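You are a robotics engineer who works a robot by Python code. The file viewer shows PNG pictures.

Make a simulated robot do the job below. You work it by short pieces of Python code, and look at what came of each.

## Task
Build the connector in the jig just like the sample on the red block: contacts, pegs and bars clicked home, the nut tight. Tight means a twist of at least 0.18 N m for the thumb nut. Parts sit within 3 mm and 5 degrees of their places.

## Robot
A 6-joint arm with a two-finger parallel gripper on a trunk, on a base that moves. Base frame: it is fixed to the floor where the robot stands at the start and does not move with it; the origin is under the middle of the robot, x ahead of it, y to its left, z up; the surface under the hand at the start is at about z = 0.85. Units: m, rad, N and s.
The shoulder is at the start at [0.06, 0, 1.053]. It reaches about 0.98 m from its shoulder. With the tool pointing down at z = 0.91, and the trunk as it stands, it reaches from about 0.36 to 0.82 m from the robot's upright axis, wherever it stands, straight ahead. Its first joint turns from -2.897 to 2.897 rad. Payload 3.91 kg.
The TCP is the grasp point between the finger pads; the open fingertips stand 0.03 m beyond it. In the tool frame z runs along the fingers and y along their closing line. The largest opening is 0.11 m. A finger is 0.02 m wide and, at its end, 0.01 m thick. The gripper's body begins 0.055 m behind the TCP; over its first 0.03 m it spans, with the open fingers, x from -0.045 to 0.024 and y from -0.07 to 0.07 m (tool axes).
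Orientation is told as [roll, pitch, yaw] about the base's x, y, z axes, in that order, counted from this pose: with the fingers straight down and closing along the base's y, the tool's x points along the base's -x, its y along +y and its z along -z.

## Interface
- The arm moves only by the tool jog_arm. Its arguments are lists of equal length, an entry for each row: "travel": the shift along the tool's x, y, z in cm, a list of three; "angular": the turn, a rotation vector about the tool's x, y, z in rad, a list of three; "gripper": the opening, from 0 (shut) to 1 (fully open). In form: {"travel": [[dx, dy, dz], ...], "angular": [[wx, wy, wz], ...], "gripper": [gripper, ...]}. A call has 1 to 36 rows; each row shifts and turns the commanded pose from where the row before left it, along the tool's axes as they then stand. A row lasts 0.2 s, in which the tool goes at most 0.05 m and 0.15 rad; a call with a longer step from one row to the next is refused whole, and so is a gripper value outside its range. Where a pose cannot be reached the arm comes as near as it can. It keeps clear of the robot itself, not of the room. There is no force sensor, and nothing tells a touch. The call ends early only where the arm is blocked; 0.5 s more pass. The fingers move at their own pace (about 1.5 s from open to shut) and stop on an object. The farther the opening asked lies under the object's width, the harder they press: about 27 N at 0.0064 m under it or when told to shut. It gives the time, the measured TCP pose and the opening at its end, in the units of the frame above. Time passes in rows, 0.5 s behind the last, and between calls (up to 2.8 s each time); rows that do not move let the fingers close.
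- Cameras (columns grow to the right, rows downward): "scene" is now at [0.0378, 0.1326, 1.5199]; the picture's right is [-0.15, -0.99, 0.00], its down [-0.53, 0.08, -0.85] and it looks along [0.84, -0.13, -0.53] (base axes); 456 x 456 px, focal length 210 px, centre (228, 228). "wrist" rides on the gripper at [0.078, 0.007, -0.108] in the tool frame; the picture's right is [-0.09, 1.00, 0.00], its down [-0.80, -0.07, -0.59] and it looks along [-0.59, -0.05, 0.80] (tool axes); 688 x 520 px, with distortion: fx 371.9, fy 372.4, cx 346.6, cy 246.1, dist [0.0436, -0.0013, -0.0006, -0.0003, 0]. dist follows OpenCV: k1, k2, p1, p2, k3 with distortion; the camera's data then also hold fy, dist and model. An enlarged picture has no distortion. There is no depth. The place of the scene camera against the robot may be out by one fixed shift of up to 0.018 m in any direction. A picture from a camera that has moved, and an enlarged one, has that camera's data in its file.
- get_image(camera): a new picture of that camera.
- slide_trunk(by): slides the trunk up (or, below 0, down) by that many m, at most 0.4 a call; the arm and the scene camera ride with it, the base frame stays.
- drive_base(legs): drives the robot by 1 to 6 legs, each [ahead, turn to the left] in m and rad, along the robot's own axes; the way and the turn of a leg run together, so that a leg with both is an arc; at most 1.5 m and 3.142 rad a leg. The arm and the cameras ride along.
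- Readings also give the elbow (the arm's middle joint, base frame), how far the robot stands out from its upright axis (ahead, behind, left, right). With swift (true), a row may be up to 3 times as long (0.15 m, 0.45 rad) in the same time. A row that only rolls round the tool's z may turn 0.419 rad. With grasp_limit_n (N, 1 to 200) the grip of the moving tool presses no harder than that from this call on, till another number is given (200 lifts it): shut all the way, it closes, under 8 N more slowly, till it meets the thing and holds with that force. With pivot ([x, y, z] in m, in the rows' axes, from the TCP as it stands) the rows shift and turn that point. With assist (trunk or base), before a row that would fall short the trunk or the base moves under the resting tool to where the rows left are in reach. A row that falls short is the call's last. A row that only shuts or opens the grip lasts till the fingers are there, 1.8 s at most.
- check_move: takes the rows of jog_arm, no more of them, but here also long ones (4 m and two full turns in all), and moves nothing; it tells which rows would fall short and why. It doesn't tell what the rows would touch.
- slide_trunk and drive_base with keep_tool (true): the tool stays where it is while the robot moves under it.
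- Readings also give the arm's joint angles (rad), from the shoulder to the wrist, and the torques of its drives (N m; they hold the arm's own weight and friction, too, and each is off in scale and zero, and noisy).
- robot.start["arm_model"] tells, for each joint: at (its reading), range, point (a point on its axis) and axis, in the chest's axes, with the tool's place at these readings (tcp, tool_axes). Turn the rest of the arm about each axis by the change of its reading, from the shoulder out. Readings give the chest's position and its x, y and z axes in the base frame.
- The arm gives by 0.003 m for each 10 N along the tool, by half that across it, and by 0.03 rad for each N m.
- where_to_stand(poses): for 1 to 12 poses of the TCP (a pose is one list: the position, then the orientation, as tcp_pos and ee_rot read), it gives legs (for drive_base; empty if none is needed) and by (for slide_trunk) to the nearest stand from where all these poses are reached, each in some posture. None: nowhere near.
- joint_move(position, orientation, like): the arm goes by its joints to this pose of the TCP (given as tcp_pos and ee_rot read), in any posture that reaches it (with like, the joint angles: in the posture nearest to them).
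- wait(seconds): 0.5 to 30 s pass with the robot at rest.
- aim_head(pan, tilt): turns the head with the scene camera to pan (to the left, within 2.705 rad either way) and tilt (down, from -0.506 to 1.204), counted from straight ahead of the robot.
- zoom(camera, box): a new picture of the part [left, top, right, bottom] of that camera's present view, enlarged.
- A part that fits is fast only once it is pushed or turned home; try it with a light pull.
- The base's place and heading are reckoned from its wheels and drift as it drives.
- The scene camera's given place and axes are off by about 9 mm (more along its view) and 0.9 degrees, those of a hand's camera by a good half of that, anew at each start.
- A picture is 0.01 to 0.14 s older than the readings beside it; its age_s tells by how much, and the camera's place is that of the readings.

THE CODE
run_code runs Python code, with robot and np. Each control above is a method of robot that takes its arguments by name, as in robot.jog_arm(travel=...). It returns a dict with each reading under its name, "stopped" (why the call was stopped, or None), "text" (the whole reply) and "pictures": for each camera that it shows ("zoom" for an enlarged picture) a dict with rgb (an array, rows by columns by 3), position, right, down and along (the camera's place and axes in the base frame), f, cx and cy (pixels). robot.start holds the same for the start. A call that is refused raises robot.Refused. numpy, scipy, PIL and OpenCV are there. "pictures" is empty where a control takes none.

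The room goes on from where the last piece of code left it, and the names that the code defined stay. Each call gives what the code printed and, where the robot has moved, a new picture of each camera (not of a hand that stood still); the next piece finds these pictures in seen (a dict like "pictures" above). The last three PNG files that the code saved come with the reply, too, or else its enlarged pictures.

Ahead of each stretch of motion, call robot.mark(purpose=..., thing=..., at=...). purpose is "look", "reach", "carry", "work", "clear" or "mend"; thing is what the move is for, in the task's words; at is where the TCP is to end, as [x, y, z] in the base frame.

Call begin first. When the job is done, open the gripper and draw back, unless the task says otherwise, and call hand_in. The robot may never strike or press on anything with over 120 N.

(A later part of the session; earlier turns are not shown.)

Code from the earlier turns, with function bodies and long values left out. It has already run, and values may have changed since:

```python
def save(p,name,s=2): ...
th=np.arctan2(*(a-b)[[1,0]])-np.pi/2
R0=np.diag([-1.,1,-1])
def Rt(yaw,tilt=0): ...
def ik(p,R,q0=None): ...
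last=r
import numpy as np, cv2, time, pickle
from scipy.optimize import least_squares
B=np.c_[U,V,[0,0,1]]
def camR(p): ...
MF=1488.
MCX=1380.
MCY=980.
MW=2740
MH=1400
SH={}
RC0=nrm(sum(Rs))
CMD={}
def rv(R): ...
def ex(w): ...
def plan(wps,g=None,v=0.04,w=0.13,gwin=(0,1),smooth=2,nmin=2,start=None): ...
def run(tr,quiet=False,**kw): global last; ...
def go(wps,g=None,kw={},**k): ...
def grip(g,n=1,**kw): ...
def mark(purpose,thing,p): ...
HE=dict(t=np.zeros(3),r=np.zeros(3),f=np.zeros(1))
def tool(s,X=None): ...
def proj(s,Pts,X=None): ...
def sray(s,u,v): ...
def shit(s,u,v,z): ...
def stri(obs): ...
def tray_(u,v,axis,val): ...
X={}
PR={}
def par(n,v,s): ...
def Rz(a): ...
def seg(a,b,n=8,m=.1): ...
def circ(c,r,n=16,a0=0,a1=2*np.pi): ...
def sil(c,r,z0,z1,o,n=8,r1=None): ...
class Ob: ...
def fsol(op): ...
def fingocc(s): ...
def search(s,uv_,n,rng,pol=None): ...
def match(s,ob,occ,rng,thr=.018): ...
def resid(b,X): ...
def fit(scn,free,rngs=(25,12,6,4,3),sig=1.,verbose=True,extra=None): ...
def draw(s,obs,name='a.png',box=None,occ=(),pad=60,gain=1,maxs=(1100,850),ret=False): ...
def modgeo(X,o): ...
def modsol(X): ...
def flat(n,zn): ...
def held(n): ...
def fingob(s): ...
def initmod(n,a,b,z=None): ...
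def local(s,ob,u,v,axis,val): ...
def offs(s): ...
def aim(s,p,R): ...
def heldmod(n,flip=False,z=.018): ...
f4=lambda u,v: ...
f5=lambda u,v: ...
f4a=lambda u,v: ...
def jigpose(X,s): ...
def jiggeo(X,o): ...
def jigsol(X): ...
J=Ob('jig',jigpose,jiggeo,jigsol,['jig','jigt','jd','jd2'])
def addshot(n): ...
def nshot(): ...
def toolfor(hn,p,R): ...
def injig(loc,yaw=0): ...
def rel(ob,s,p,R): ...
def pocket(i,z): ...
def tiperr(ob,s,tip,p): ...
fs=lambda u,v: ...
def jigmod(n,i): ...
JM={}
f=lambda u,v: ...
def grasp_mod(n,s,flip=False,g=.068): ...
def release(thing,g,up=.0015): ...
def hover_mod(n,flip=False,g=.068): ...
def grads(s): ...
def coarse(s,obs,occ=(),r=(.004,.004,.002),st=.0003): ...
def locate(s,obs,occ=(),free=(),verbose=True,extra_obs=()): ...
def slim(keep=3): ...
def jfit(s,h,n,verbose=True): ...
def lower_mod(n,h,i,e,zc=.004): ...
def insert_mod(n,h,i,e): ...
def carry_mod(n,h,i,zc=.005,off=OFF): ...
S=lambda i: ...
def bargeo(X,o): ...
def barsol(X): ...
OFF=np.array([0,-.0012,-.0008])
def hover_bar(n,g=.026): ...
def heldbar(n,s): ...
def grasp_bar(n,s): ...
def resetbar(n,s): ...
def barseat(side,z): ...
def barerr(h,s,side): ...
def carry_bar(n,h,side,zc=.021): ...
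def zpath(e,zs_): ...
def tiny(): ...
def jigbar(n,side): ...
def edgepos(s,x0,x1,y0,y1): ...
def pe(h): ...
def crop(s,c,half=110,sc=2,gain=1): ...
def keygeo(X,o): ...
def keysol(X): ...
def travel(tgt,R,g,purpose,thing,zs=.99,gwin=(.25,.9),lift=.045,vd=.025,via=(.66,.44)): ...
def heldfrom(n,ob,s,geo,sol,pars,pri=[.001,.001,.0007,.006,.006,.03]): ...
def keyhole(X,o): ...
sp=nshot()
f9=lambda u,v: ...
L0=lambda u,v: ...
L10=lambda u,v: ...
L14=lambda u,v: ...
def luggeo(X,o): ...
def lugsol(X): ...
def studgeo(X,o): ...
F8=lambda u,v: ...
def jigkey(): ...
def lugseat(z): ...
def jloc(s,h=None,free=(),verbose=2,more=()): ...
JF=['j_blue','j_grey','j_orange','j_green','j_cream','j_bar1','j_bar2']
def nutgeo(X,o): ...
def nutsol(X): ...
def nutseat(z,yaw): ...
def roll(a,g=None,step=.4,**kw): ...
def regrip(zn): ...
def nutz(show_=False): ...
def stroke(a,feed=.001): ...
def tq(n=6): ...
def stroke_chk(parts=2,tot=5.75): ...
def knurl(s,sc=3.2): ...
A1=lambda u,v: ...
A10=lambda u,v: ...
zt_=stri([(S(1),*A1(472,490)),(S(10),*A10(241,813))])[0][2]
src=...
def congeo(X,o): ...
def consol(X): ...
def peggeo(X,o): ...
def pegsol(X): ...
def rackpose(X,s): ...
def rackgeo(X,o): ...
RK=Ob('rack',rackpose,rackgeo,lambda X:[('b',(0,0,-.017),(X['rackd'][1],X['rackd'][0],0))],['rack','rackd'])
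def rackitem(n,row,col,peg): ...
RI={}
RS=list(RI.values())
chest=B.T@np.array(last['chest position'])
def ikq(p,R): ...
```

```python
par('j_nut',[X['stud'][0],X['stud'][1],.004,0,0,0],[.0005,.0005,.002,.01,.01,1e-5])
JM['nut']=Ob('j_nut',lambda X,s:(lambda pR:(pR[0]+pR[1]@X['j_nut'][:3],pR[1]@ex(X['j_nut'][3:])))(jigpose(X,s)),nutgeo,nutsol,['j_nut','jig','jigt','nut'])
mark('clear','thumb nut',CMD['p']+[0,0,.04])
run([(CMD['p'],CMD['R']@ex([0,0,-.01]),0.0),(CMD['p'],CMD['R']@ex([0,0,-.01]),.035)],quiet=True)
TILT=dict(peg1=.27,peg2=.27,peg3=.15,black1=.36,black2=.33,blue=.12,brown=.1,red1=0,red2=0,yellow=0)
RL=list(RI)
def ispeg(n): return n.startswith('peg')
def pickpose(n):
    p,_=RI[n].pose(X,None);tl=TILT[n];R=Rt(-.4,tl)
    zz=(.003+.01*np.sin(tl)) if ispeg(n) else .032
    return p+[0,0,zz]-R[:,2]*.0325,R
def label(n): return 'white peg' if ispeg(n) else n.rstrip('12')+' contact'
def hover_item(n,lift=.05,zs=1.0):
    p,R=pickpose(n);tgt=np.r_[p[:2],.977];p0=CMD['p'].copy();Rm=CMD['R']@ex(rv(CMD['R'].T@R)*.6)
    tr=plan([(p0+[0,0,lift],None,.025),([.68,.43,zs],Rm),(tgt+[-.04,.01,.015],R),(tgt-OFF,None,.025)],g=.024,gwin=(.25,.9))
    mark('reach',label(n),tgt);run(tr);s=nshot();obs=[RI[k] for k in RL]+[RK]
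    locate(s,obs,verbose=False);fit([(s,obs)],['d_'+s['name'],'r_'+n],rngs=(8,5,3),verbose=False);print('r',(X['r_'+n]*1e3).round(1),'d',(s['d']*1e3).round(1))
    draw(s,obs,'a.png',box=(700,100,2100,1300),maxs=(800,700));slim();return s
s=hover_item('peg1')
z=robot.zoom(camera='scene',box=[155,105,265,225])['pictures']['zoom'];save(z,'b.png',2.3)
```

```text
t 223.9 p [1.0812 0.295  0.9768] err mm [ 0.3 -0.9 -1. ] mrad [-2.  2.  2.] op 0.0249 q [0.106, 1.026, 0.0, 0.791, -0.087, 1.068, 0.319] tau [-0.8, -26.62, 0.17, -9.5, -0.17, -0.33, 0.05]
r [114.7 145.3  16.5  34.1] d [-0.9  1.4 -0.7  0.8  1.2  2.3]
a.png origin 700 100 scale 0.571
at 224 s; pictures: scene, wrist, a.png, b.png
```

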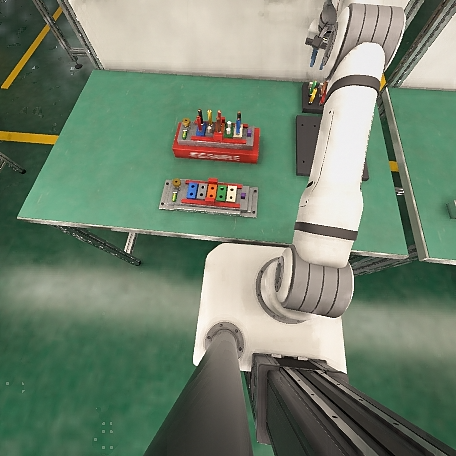

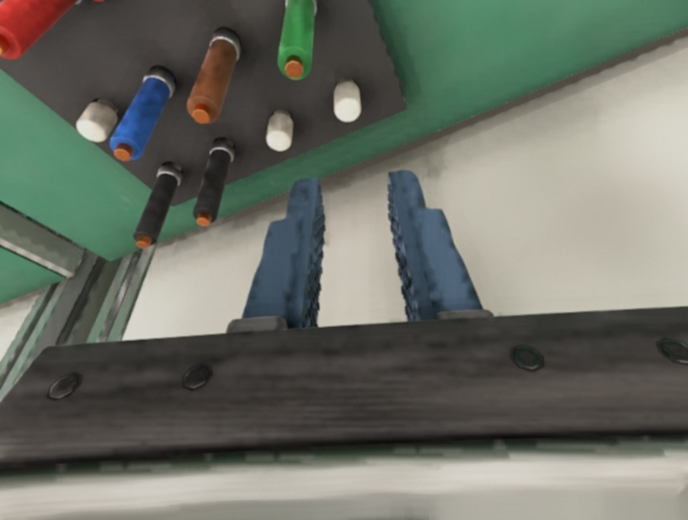

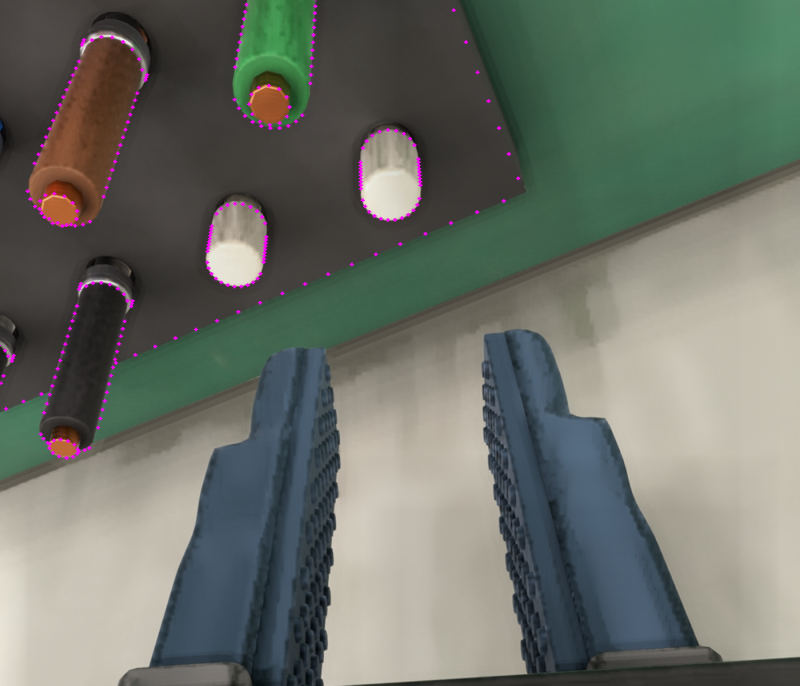

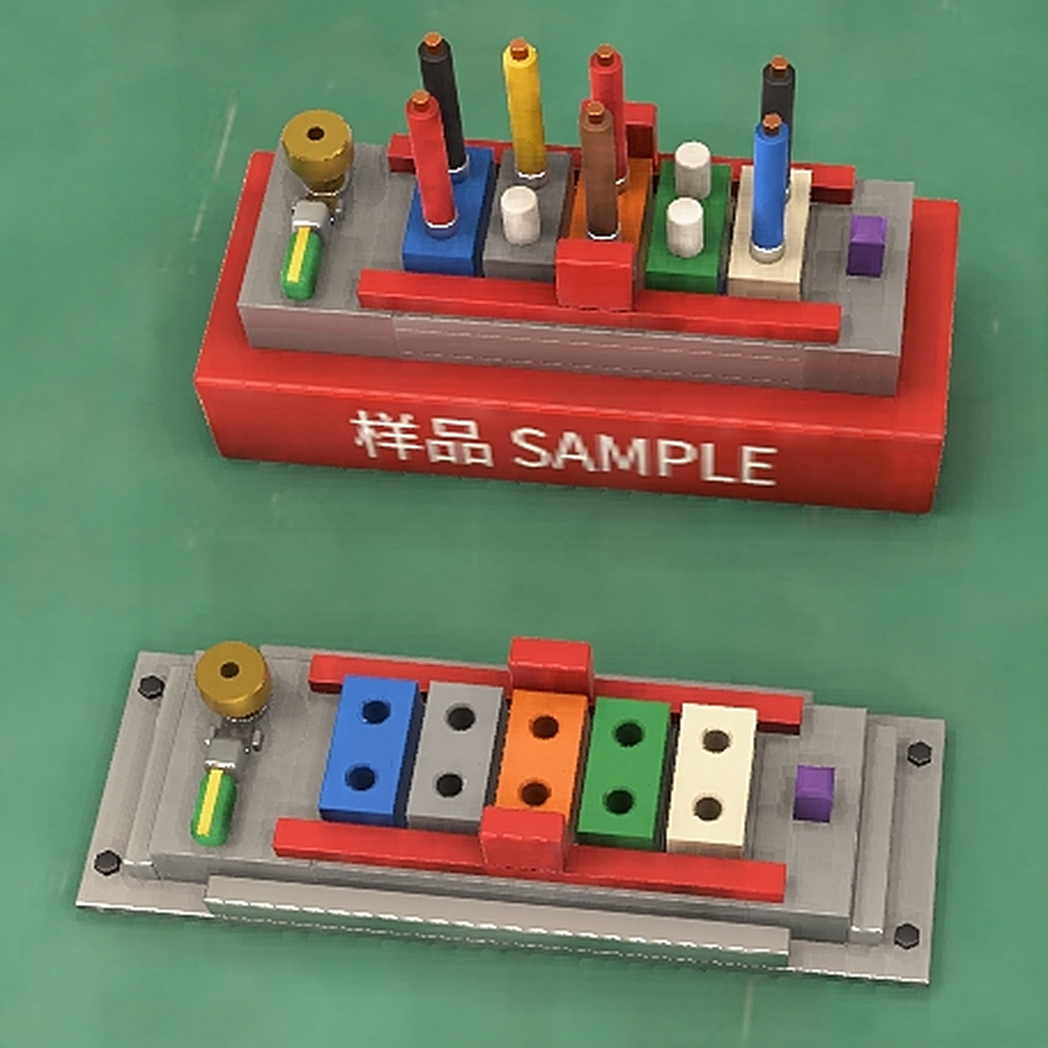

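```python
def sceneshot(name,centre,boxes,shift=np.zeros(3)):
    acc=np.zeros((MH,MW,3),np.float32);w=np.zeros((MH,MW),np.float32);Rv=None
    for bx in boxes:
        p=robot.zoom(camera='scene',box=bx)['pictures']['zoom'];Rc=B.T@camR(p);o=B.T@np.array(p['position'])
        if Rv is None:
            z=centre-o;z/=np.linalg.norm(z);x=np.cross(z,[0,0,1.]);x/=np.linalg.norm(x);Rv=np.c_[x,np.cross(z,x),z]@ex([-.2,0,0])
        f=MF*(1+HE['f'][0]);Kv=np.array([[f,0,MCX-.5],[0,f,MCY-.5],[0,0,1]]);K=np.array([[p['f'],0,p['cx']-.5],[0,p['f'],p['cy']-.5],[0,0,1]])
        Hm=Kv@Rv.T@Rc@np.linalg.inv(K);h_,w_=p['rgb'].shape[:2]
        m=np.clip(np.minimum.outer(np.minimum(np.arange(h_),np.arange(h_)[::-1]),np.minimum(np.arange(w_),np.arange(w_)[::-1]))-2,0,30).astype(np.float32)
        mm=cv2.warpPerspective(m,Hm,(MW,MH));acc+=cv2.warpPerspective(p['rgb'].astype(np.float32),Hm,(MW,MH),flags=cv2.INTER_CUBIC)*mm[...,None];w+=mm
    R=Rv@(ex(HE['r'])@RC0).T
    s=dict(name=name,im=np.clip(acc/np.maximum(w,1e-6)[...,None],0,255).astype(np.uint8),R=R,pc=o-shift-R@HE['t'],op=2.0)
    par('d_'+name,np.zeros(6),[.02]*3+[.02]*3);s['d']=X['d_'+name];SC[name]=s;return s
SC={}
def pnp(s,pts,uvs):
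    def f(x):
        Y=dict(X);Y['d_'+s['name']]=x;return np.r_[(proj(s,np.array([injig(q)[0] for q in pts]),Y)-np.array(uvs)).ravel(),x/.02]
    r=least_squares(f,np.zeros(6));X['d_'+s['name']][:]=r.x;return r.fun.round(1)
jc=X['jig'][:3]
sj=sceneshot('cj',jc,[[150,160,226,236],[195,160,271,236]]);ss=sceneshot('cs',jc+[.2,0,.03],[[160,95,236,171],[195,95,271,171]],np.array([.2,0,.03]))
print(proj(sj,jc),proj(ss,jc))
save(np.vstack([sj['im'][520:820,1050:1650],ss['im'][480:780,1050:1650]]),'a.png',2)
```

```text
[[1379.5         677.80906234]] [[1379.5         677.80906234]]
at 224 s; pictures: a.png
```

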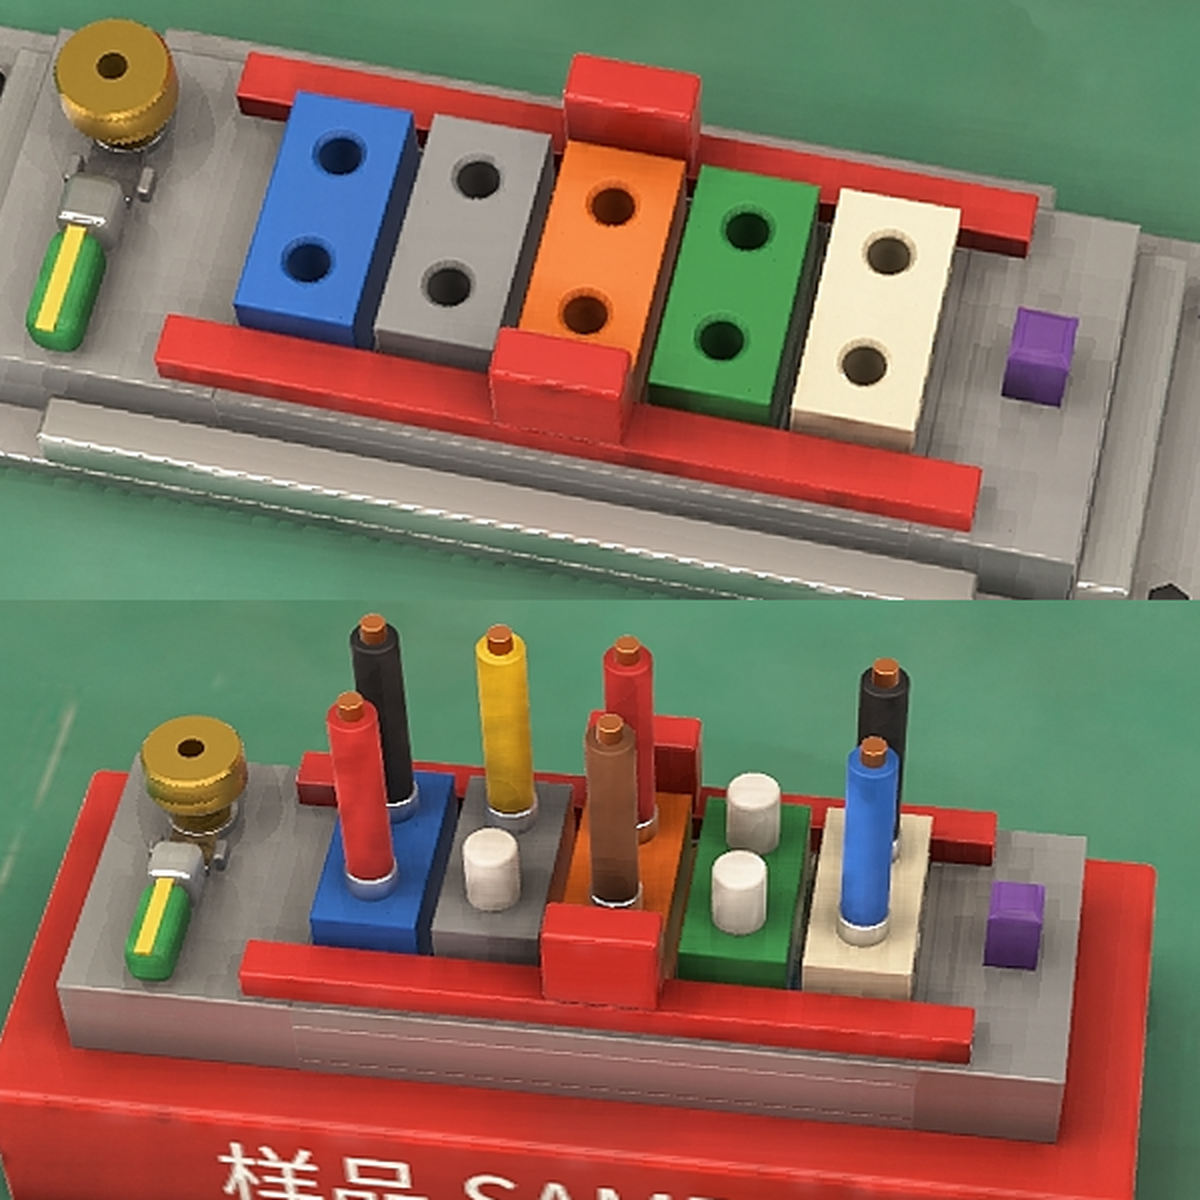

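```python
Fj=lambda u,v:(1050+u/2,520+v/2);Fs=lambda u,v:(1050+u/2,480+(v-600)/2)
pts=[(-.027,.073,.0161),(.027,.073,.0161),(-.027,-.073,.0161),(.027,-.073,.0161),(-.0421,-.1123,0),(.0421,-.1123,0)]
print(pnp(sj,pts,[Fj(234,302),Fj(297,93),Fj(917,431),Fj(961,210),Fj(1072,563),Fj(1141,226)]))
pts2=[(-.027,.073,.0161),(-.027,-.073,.0161),(.027,-.073,.0161),(-.0421,-.1123,0),(.0421,-.1123,0),(-.0421,.1353,0),(.027,.047,.0161)]
print(pnp(ss,pts2,[Fs(311,916),Fs(913,974),Fs(934,816),Fs(1062,1081),Fs(1087,837),Fs(57,985),Fs(456,775)]))
def nominal(pre):
    O={}
    def mk(n,xy,z,yaw,geo,sol,sz):
        par(pre+n,[xy[0],xy[1],z],[.0002,.0002,sz])
        O[n]=Ob(pre+n,lambda X,s:(lambda pR:(pR[0]+pR[1]@X[pre+n],pR[1]@Rz(yaw)))(jigpose(X,s)),geo,sol,[pre+n])
    for i,n in enumerate(('blue','grey','orange','green','cream')): mk('m'+n,(0,(2-i)*.03005),.0161,np.pi/2,modgeo,modsol,.0001)
    mk('bar1',(.03385,0),.001,0,bargeo,barsol,.003);mk('bar2',(-.03385,0),.001,0,bargeo,barsol,.003);mk('key',(0,-.0962),0,0,keygeo,keysol,.003)
    mk('nut',(.02,.1121),.004,0,nutgeo,nutsol,.003);mk('lug',(.02,.1121),.001,-np.pi/2,luggeo,lugsol,.003)
    return O,mk
PLAN={'red1':(0,-1),'black1':(0,1),'peg3':(1,-1),'yellow':(1,1),'brown':(2,-1),'red2':(2,1),'peg2':(3,-1),'peg1':(3,1),'blue':(4,-1),'black2':(4,1)}
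OS,mk=nominal('sa_')
for n,(i,k) in PLAN.items(): mk(n,(k*.0135,(2-i)*.03005),.0161,0,peggeo if ispeg(n) else congeo,pegsol if ispeg(n) else consol,.003)
OJ,mkj=nominal('ji_')
def scenefit(s,O):
    SH[s['name']]=s
    try: fit([(s,[J]+list(O.values()))],['d_'+s['name']]+[o.name for o in O.values()],rngs=(6,4,3,2),verbose=False)
    finally: SH.pop(s['name'])
    print({n:round(X[o.name][2]*1e3,1) for n,o in O.items() if not n.startswith('m')})
scenefit(ss,OS);scenefit(sj,OJ)
save(np.vstack([draw(sj,[J]+list(OJ.values()),box=(1030,510,1650,820),ret=True,maxs=(1240,900)),draw(ss,[J]+list(OS.values()),box=(1030,470,1650,780),ret=True,maxs=(1240,900))]),'a.png',1)
```

```text
[ 0.5  0.5  0.6 -1.2 -2.  -0.3 -1.1  0.5  2.7  0.6 -0.5 -0.2  0.1 -0.5
 -0.8  0.2 -0.4 -0.7]
[ 0.1  0.3 -0.9 -0.4 -1.1  0.1  1.5  0.7  0.1  0.1  0.5 -0.1 -0.  -0.7
 -0.4 -0.5 -1.   0.6  0.1 -0.5]
{'bar1': np.float64(1.6), 'bar2': np.float64(2.1), 'key': np.float64(1.2), 'nut': np.float64(4.3), 'lug': np.float64(1.7), 'red1': np.float64(18.2), 'black1': np.float64(18.0), 'peg3': np.float64(16.7), 'yellow': np.float64(18.1), 'brown': np.float64(18.2), 'red2': np.float64(17.9), 'peg2': np.float64(16.7), 'peg1': np.float64(16.5), 'blue': np.float64(18.2), 'black2': np.float64(17.9)}
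{'bar1': np.float64(2.0), 'bar2': np.float64(2.0), 'key': np.float64(1.1), 'nut': np.float64(4.3), 'lug': np.float64(2.8)}
at 224 s; pictures: a.png
```

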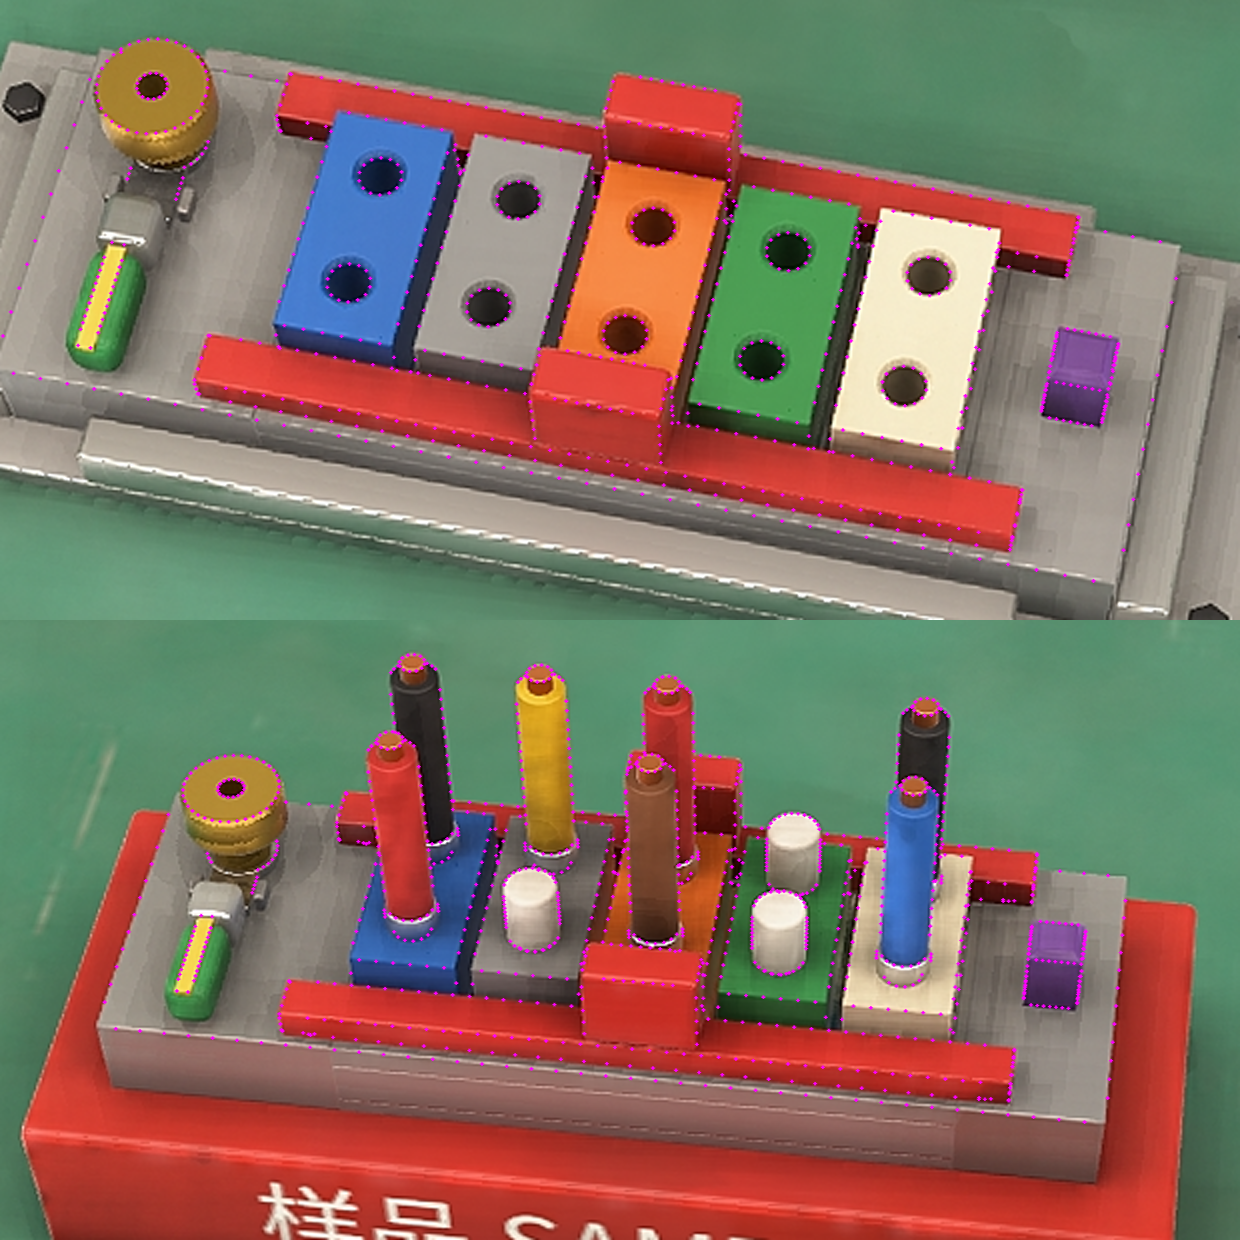

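```python
sr=s
for n in RI: PR['r_'+n]=(np.r_[PR['r_'+n][0][:2]-[.0003,0],0,0],np.array([.0005,.0005,.006,.006]));X['r_'+n][:]=PR['r_'+n][0]
fit([(S(1),RS+[RK]),(S(2),RS+[RK]),(S(10),RS+[RK]),(s,RS+[RK])],['rack','rackd','con','peg','zpeg','d_'+s['name']]+['r_'+n for n in RI],rngs=(8,5,4,3),verbose=2)
def pick_item(n,s):
    p,R=aim(s,*pickpose(n));mark('reach',label(n),p)
    go([(np.r_[p[:2],CMD['p'][2]-.012],R,.02),(p+[0,0,.012],R,.022),(p,R,.01)],g=.022,smooth=1);grip(.004);s=nshot()
    obs=[RI[k] for k in RL]+[RK];locate(s,obs,verbose=False)
    h=heldfrom('h_'+n,RI[n],s,RI[n].geo,RI[n].solids,['peg' if ispeg(n) else 'con'],[.001,.0003,.001,.01,.02,1e-4]);print('held',X['h_'+n].round(4),'off',(offs(s)[0]*1e3).round(1))
    draw(s,obs,'a.png',box=(1000,450,1800,1200),maxs=(700,700));return s,h
s,hp=pick_item('peg1',s)
```

```text
rack [967.94, 150.86, 867.57, -38.3] +- [0.08, 0.05, 0.11, 0.47]
rackd [169.75, 140.12, 18.79] +- [0.11, 0.09, 0.07]
con [5.81, 50.07, 2.93, 54.52, 6.5, 4.65] +- [0.01, 0.11, 0.01, 0.11, 0.02, 0.1]
peg [6.54, 15.57, 6.36] +- [0.02, 0.1, 0.05]
zpeg [3.64] +- [0.11]
r_purple [25.06, 24.94, 0.11, -3.94] +- [0.1, 0.06, 1.11, 2.5]
r_red1 [25.08, 64.91, -0.15, -0.85] +- [0.08, 0.06, 1.0, 1.14]
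r_red2 [25.08, 104.88, 0.11, -2.34] +- [0.12, 0.07, 1.68, 2.6]
r_yellow [25.14, 144.9, 1.49, -2.57] +- [0.17, 0.1, 2.43, 3.58]
r_peg3 [70.07, 24.98, 0.64, -0.83] +- [0.09, 0.08, 5.26, 4.3]
r_blue [70.07, 64.88, -0.06, -0.69] +- [0.08, 0.07, 1.37, 1.3]
r_brown [70.15, 104.91, 0.48, -1.33] +- [0.09, 0.07, 1.37, 1.26]
r_green [70.14, 144.92, 0.36, -1.39] +- [0.13, 0.08, 1.63, 2.1]
r_black1 [115.18, 24.74, -3.25, -3.7] +- [0.12, 0.13, 2.59, 2.12]
r_black2 [115.14, 64.72, -1.7, -2.5] +- [0.11, 0.11, 2.21, 2.02]
r_peg2 [115.12, 104.91, 1.41, 0.39] +- [0.1, 0.08, 4.5, 4.88]
r_peg1 [115.1, 144.95, 2.2, 1.0] +- [0.11, 0.1, 4.5, 5.12]
s1/r_purple:59,0.25 s1/r_red1:59,0.34 s1/r_red2:59,0.20 s1/r_yellow:59,0.34 s1/r_peg3:25,0.21 s1/r_blue:19,0.41 s1/r_brown:19,0.18 s1/r_green:26,0.25 s1/rack:79,0.12 s2/r_purple:40,0.20 s2/r_red1:39,0.23 s2/r_red2:36,0.26 s2/r_peg3:8,1.22 s2/r_blue:3,0.21 s2/r_brown:5,0.89 s2/rack:45,0.11 s10/r_purple:35,0.18 s10/r_red1:58,0.16 s10/r_peg3:2,0.58 s10/r_blue:32,0.15 s10/r_brown:24,0.19 s10/r_peg2:30,0.32 s10/rack:28,0.41 s72/r_red1:24,0.08 s72/r_red2:1,0.13 s72/r_peg3:39,0.06 s72/r_blue:57,0.13 s72/r_brown:61,0.12 s72/r_green:53,0.10 s72/r_black1:57,0.73 s72/r_black2:59,0.53 s72/r_peg2:39,0.11 s72/r_peg1:39,0.14 s72/rack:35,0.14
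t 225.7 p [1.0811 0.2944 0.908 ] err mm [ 0.9 -0.5 -0.6] mrad [-2.  4.  2.] op 0.0224 q [0.106, 1.082, 0.0, 0.866, -0.096, 0.939, 0.333] tau [-0.26, -26.59, 0.38, -10.05, -0.09, -0.26, 0.0]
t 226.2 p [1.0813 0.2944 0.9078] err mm [ 1.1 -0.4 -0.8] mrad [-4.  5.  2.] op 0.0115 q [0.106, 1.084, 0.0, 0.862, -0.096, 0.941, 0.333] tau [-0.7, -26.89, 0.3, -9.28, -0.08, -0.2, 0.08]
held [ 0.0011 -0.0007  0.0386 -0.052   0.267  -0.358 ] off [0.1 0.7 0.1]
a.png origin 1000 450 scale 0.875
at 226 s; pictures: scene, wrist, a.png
```

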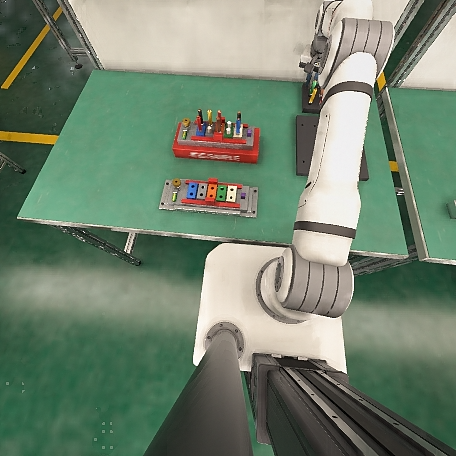

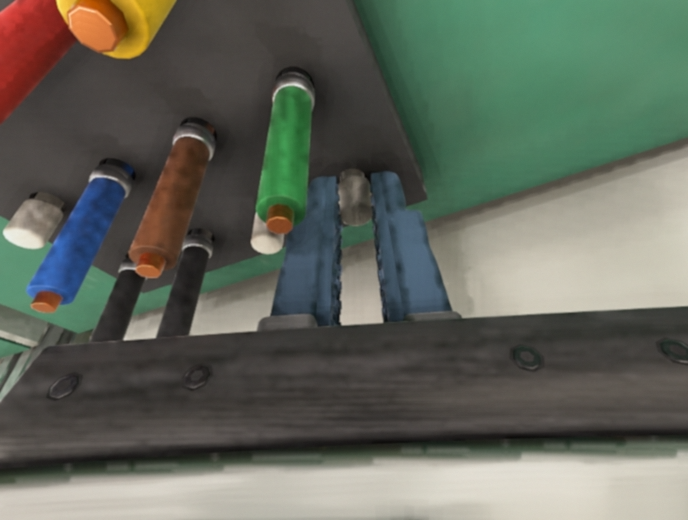

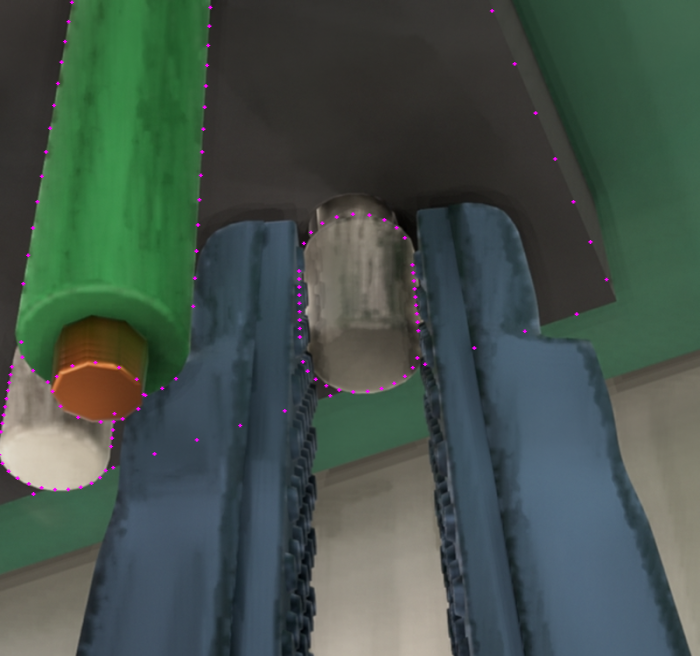

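```python
src=r'''
def heldaxis(n,s):
    p,R=tool(s);pb,Rb=RI[n].pose(X,s);a=R.T@Rb[:,2]
    ry=np.arctan2(-a[0],-a[2]);q=R.T@(pb-p);q[1]=-.0001
    par('h_'+n,np.r_[q,0,ry,0],[.0006,.0003,.0006,.01,.015,1e-5])
    return Ob('h_'+n,held('h_'+n),RI[n].geo,RI[n].solids,['h_'+n,'peg' if ispeg(n) else 'con'])
MODS=('blue','grey','orange','green','cream')
def hole(n,s=None):
    i,k=PLAN[n];p,R=JM[MODS[i]].pose(X,s);return p+R@np.array([0,-k*X['mod'][3]/2,0])
def placetool(n,z,yaw):
    h=X['h_'+n];R=Rz(yaw)@(ex(h[3:])@R0).T;return hole(n)+[0,0,z]-R@h[:3],R
def carry_item(n,z,yaw=-np.pi/2-.025,zs=1.0,lift=.085,off=np.array([-.0002,-.0007,-.0006])):
    p,R=placetool(n,z,yaw);p=p-off;p0=CMD['p'].copy();Rm=CMD['R']@ex(rv(CMD['R'].T@R)*.55)
    zl=p0[2]+lift
    tr=plan([(p0+[0,0,.025],None,.014),(np.r_[p0[:2],zl],None,.03),(np.r_[p0[0]-.06,p0[1]+.02,max(zl+.01,zs-.02)],None),([.68,.44,zs+.005],Rm),(np.r_[p[0]+.012,p[1]-.015,zs],R),(np.r_[p[:2],max(zs-.02,p[2]+.012)],R,.025),(p,R,.018)],smooth=1)
    mark('carry',label(n),p);run(tr);RL.remove(n);return nshot()
'''
open('lib11.py','w').write(src);exec(src)
hp=heldaxis('peg1',s);print(X['h_peg1'])
s=carry_item('peg1',.027)
jloc(s,hp,free=JF);e=tiperr(hp,s,[0,0,-.016],hole('peg1'));rel(hp,s,hole('peg1'),Rz(-np.pi/2-.025))
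draw(s,[J,hp]+list(JM.values()),'a.png',box=(1050,350,1800,1100),maxs=(1000,1000))
```

```text
[ 1.12370322e-03 -1.00000000e-04  3.86302238e-02  0.00000000e+00
  2.70565482e-01  0.00000000e+00]
t 231.2 p [0.5846 0.6015 0.9563] err mm [-0.7 -0.6 -0.7] mrad [-0.  2. -0.] op 0.0115 q [-0.752, 0.244, 0.0, 2.271, -0.26, 0.834, 2.539] tau [-1.15, -12.52, 0.13, -6.08, -0.17, 0.18, 0.01]
h_peg1 [0.79, -0.13, 38.94, -0.83, 266.42, 0.0] +- [0.2, 0.09, 0.39, 9.05, 13.85, 0.01]
j_blue [-0.3, 60.54, 16.1, 0.0, 0.0, 0.0] +- [0.15, 0.15, 0.1, 3.0, 3.0, 4.0]
j_grey [0.44, 29.69, 16.1, -0.1, -0.48, -0.09] +- [0.06, 0.09, 0.09, 2.92, 2.8, 1.74]
j_orange [-0.09, -0.19, 16.04, -2.01, -1.65, 1.75] +- [0.05, 0.09, 0.08, 2.3, 2.57, 1.76]
j_green [-0.0, -29.64, 16.07, 0.14, -1.14, 2.35] +- [0.04, 0.09, 0.08, 2.25, 2.49, 2.18]
j_cream [0.42, -60.19, 16.13, 0.35, -0.18, -0.68] +- [0.06, 0.1, 0.09, 2.91, 2.7, 3.02]
j_bar1 [33.49, 0.67, 2.79, -8.29, -0.53, -0.62] +- [0.07, 0.29, 0.32, 5.07, 2.06, 1.24]
j_bar2 [-34.26, 1.66, -0.13, 0.06, -13.24, 0.22] +- [0.18, 0.3, 0.46, 3.77, 2.33, 1.63]
s74/jig:25,1.71 s74/j_green:64,0.32 s74/j_orange:67,0.39 s74/j_grey:25,0.05 s74/j_cream:18,0.20 s74/j_bar1:66,0.46 s74/j_bar2:40,0.15 s74/j_key:18,0.52 s74/h_peg1:12,0.36
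tip err mm [-0.19  0.23 10.73]
rel mm [-0.19  0.28 26.73] mrad [-2.7  0.9 -0.1]
a.png origin 1050 350 scale 1.333
at 231 s; pictures: scene, wrist, a.png
```

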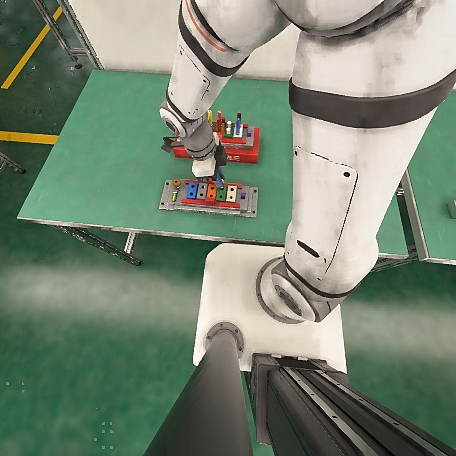

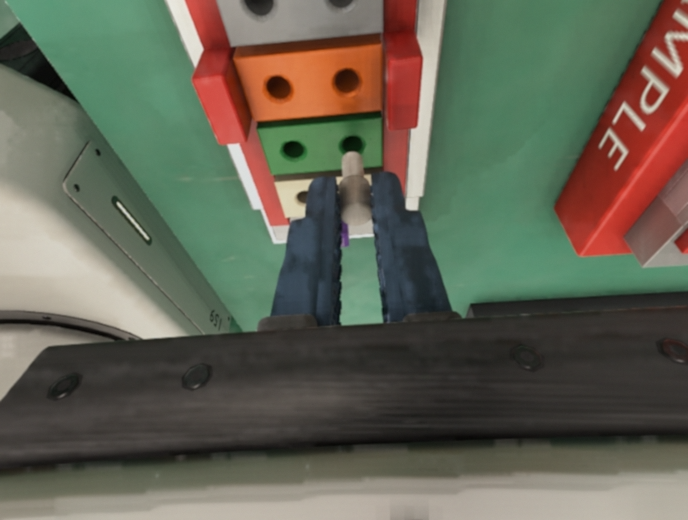

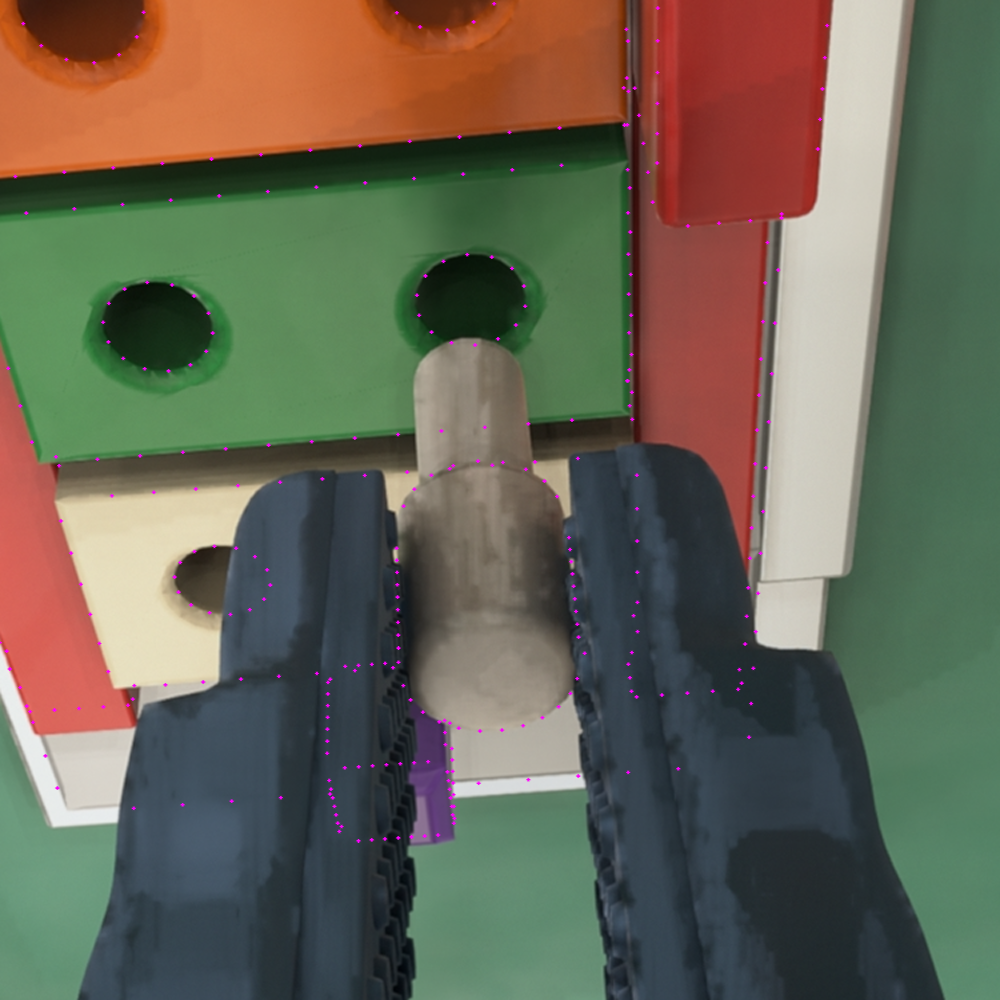

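```python
def peggeo(X,o):
    r,h,rt=X['peg'];rs,L,rb=X['stem'];a=np.arctan2(o[1],o[0])
    return sil((0,0),r,.002,h-.002,o,9)+[circ((0,0,h),rt,12,a+1.7,a+2*np.pi-1.7+.2),circ((0,0,0),r-.0003,9,a-1.2,a+1.5)]+sil((0,0),rs,-L+.004,-.006,o,8)+[circ((0,0,-L),rb,9,a-.8,a+1.0)]
def pegsol2(X): return [('c',(0,0),X['peg'][0],0,X['peg'][1]),('c',(0,0),X['stem'][0],-X['stem'][1]+.001,0)]
q=local(s,hp,1050+470/1.333,350+338/1.333,0,.0036);q2=local(s,hp,1050+470/1.333,350+338/1.333,0,-.0036);print(q,q2)
par('stem',[.0044,-min(q[2],q2[2],key=lambda z:abs(z+19))*1e-3,.0036],[.0005,.003,.0003])
hp.geo=peggeo;hp.solids=pegsol2;hp.pars.append('stem');X['h_peg1'][:]=PR['h_peg1'][0];PR['h_peg1'][1][4]=.004
for k,x in(('bar1',.034),('bar2',-.034)): PR['j_'+k]=(np.array([x,0,.0012,0,0,0]),np.array([.0003,.0004,.0004,.003,.005,.002]));X['j_'+k][:]=PR['j_'+k][0]
fit([(s,[hp])],['stem','h_peg1'],rngs=(6,4,3));jloc(s,hp,free=JF,verbose=False)
e=tiperr(hp,s,[0,0,-X['stem'][1]],hole('peg1'));e0=tiperr(hp,s,[0,0,0],hole('peg1'))
draw(s,[hp,JM['green']],'a.png',box=(1250,480,1600,950),maxs=(600,700))
e[2]=e0[2]-.0005
seatcmd=CMD['p']-e;R_=CMD['R'];g=CMD['g'];L=X['stem'][1]
mark('carry','white peg',seatcmd)
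run([(seatcmd+[0,0,z],R_,g) for z in(e[2]-.002,L+.001,L-.002,L-.006,L-.011)])
s=nshot();jloc(s,hp,free=JF,verbose=False);e0=tiperr(hp,s,[0,0,0],hole('peg1'));print(X['h_peg1'].round(4),(offs(s)[0]*1e3).round(1))
```

```text
[  3.6  -0.1 -27.1] [ -3.6   0.1 -17.8]
stem [4.54, 17.57, 3.85] +- [0.03, 0.38, 0.24]
h_peg1 [0.84, -0.27, 38.95, 14.3, 270.33, -0.0] +- [0.21, 0.04, 0.35, 3.68, 3.97, 0.01]
s74/h_peg1:37,0.23
tip err mm [-0.57  0.41  9.23]
tip err mm [-0.28  0.38 26.8 ]
a.png origin 1250 480 scale 1.489
t 232.5 p [0.5858 0.5988 0.9367] err mm [-0.  -2.9 -0.6] mrad [1. 4. 1.] op 0.0115 q [-0.745, 0.288, 0.0, 2.283, -0.272, 0.78, 2.55] tau [0.49, -12.45, -0.14, -6.21, -0.39, 0.11, -0.01]
tip err mm [ 0.27 -0.23  8.05]
[ 9.000e-04 -2.000e-04  3.880e-02  9.400e-03  2.703e-01 -0.000e+00] [ 0.5 -0.5  0.3]
at 233 s; pictures: scene, wrist, a.png
```

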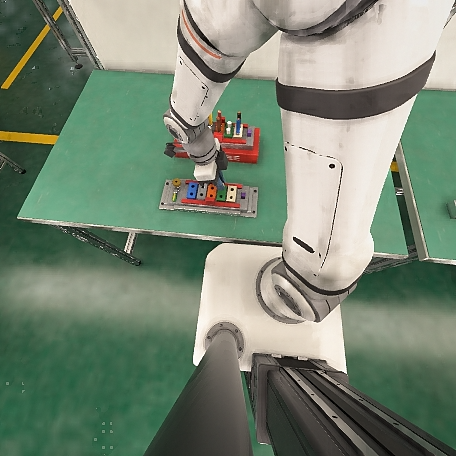

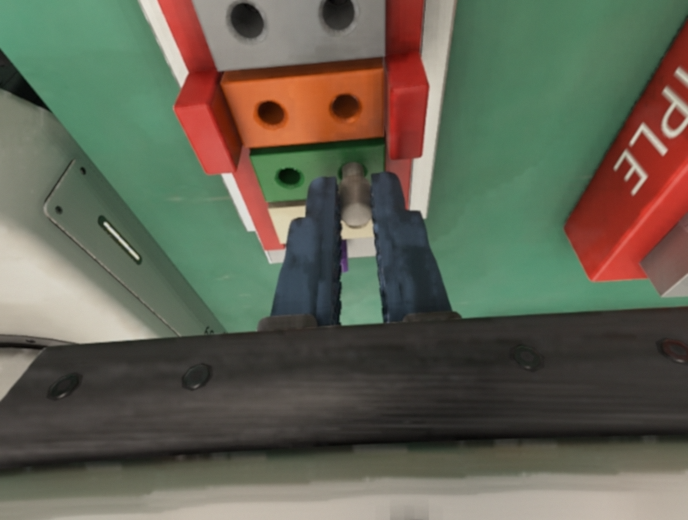

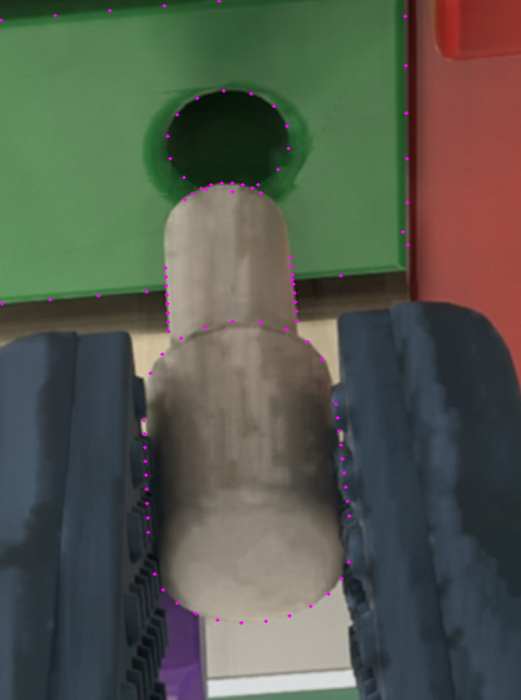

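```python
def press_pull(n,h,depth=.007,pull=.0035,pre=(.003,0,-.003)):
    global s,sp
    R_=CMD['R'];g=CMD['g'];mark('work',label(n),seatcmd)
    run([(seatcmd+[0,0,z],R_,g) for z in tuple(pre)+(-depth,-depth)])
    sp=nshot();jloc(sp,h,free=JF,verbose=False);a=tiperr(h,sp,[0,0,0],hole(n));ha=X['h_'+n].copy()
    mark('work',label(n),seatcmd+[0,0,pull])
    run([(seatcmd+[0,0,z],R_,g) for z in(-.002,pull-.0015,pull,pull)])
    s=nshot();jloc(s,h,free=JF,verbose=False);b=tiperr(h,s,[0,0,0],hole(n))
    print('held',ha.round(4),X['h_'+n].round(4));print('tool rise',round((tool(s)[0]-tool(sp)[0])[2]*1e3,2),'deflection',(offs(sp)[0]*1e3).round(1),(offs(s)[0]*1e3).round(1))
    c=h.pose(X,s)[0];save(np.hstack([crop(sp,c,130,1.8,1.2)[0],crop(s,c,130,1.8,1.2)[0]]),'a.png',1);slim()
    return a,b
PR['h_peg1'][1][:]=[.001,.0003,.001,.01,.02,1e-5]
press_pull('peg1',hp);
```

```text
t 233.6 p [0.5844 0.6009 0.9277] err mm [-1.4 -0.9  4. ] mrad [-3.  0.  2.] op 0.0115 q [-0.75, 0.311, 0.0, 2.286, -0.286, 0.757, 2.569] tau [-0.69, -8.23, 0.08, -3.98, 0.09, -0.86, -0.01]
tip err mm [ 0.06 -0.53 -0.91]
t 234.6 p [0.586  0.5999 0.931 ] err mm [ 0.1 -1.8 -3.2] mrad [3. 2. 1.] op 0.0115 q [-0.747, 0.298, 0.0, 2.288, -0.278, 0.763, 2.559] tau [-0.31, -14.95, 0.05, -7.1, -0.42, 0.49, 0.06]
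tip err mm [0.27 0.33 2.67]
held [ 4.000e-04 -1.000e-04  3.860e-02  3.000e-04  2.715e-01 -0.000e+00] [ 0.0007 -0.      0.0377  0.0017  0.2739 -0.    ]
tool rise 2.9 deflection [-0.  -0.2  4.5] [-0.  -0.2 -3.1]
at 235 s; pictures: scene, wrist, a.png
```

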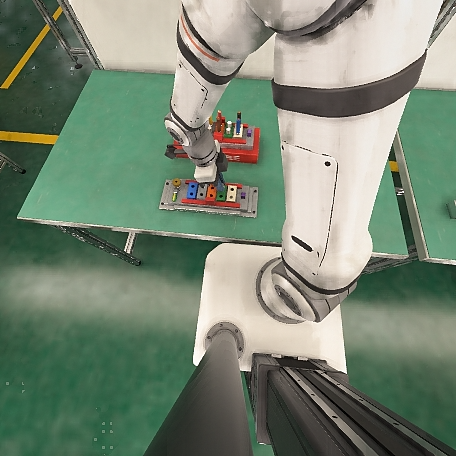

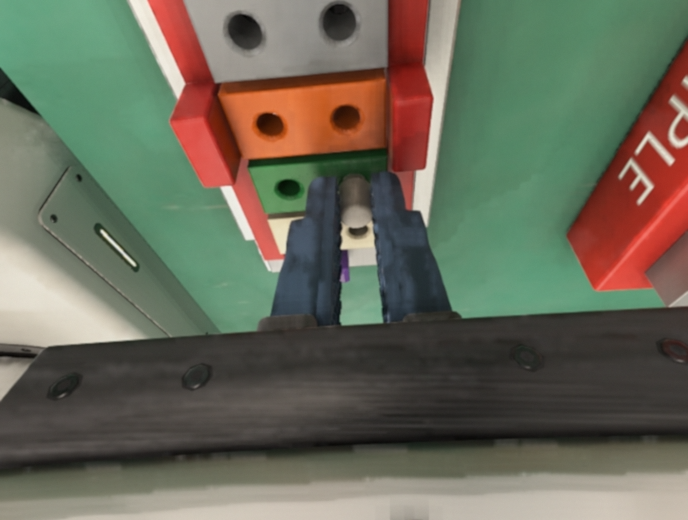

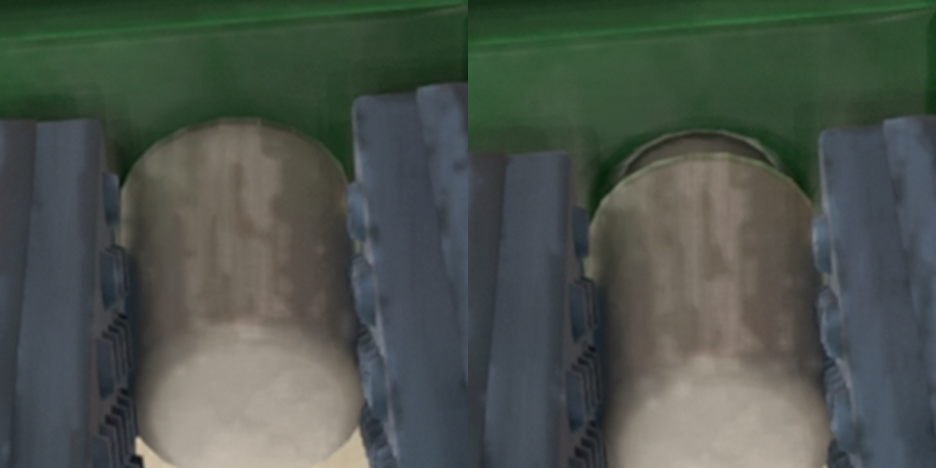

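```python
seatcmd=seatcmd-[0,0,.0005]
mark('mend','white peg',seatcmd)
run([(seatcmd+[0,0,z],R_,g) for z in(.009,.015,.020,.017,.013,.008)])
press_pull('peg1',hp,depth=.010,pre=(.003,-.002,-.006));
```

```text
t 236.1 p [0.5868 0.6003 0.937 ] err mm [ 1.  -1.4 -1.2] mrad [-0.  1. -1.] op 0.0115 q [-0.749, 0.29, 0.0, 2.283, -0.276, 0.78, 2.555] tau [-0.47, -11.92, 0.28, -5.89, -0.22, -0.08, 0.08]
t 237.2 p [0.5859 0.6012 0.926 ] err mm [ 0.  -0.5  5.8] mrad [-1. -2.  1.] op 0.0115 q [-0.75, 0.318, 0.0, 2.288, -0.29, 0.749, 2.574] tau [-1.12, -6.47, 0.38, -3.23, 0.35, -1.17, 0.03]
tip err mm [ 0.14 -1.12 -2.58]
t 238.2 p [0.5859 0.6009 0.9314] err mm [ 0.1 -0.8 -2.3] mrad [ 2.  2. -1.] op 0.0115 q [-0.747, 0.298, 0.0, 2.288, -0.278, 0.764, 2.56] tau [-0.56, -13.61, 0.07, -6.8, -0.38, 0.5, 0.06]
tip err mm [ 0.24 -0.24  5.16]
held [-0.0003  0.      0.0376  0.0013  0.2753 -0.    ] [-2.000e-04  0.000e+00  3.580e-02  1.200e-03  2.814e-01 -0.000e+00]
tool rise 6.24 deflection [-0.1 -0.2  5.2] [-0.  -0.3 -2.1]
at 238 s; pictures: scene, wrist, a.png
```

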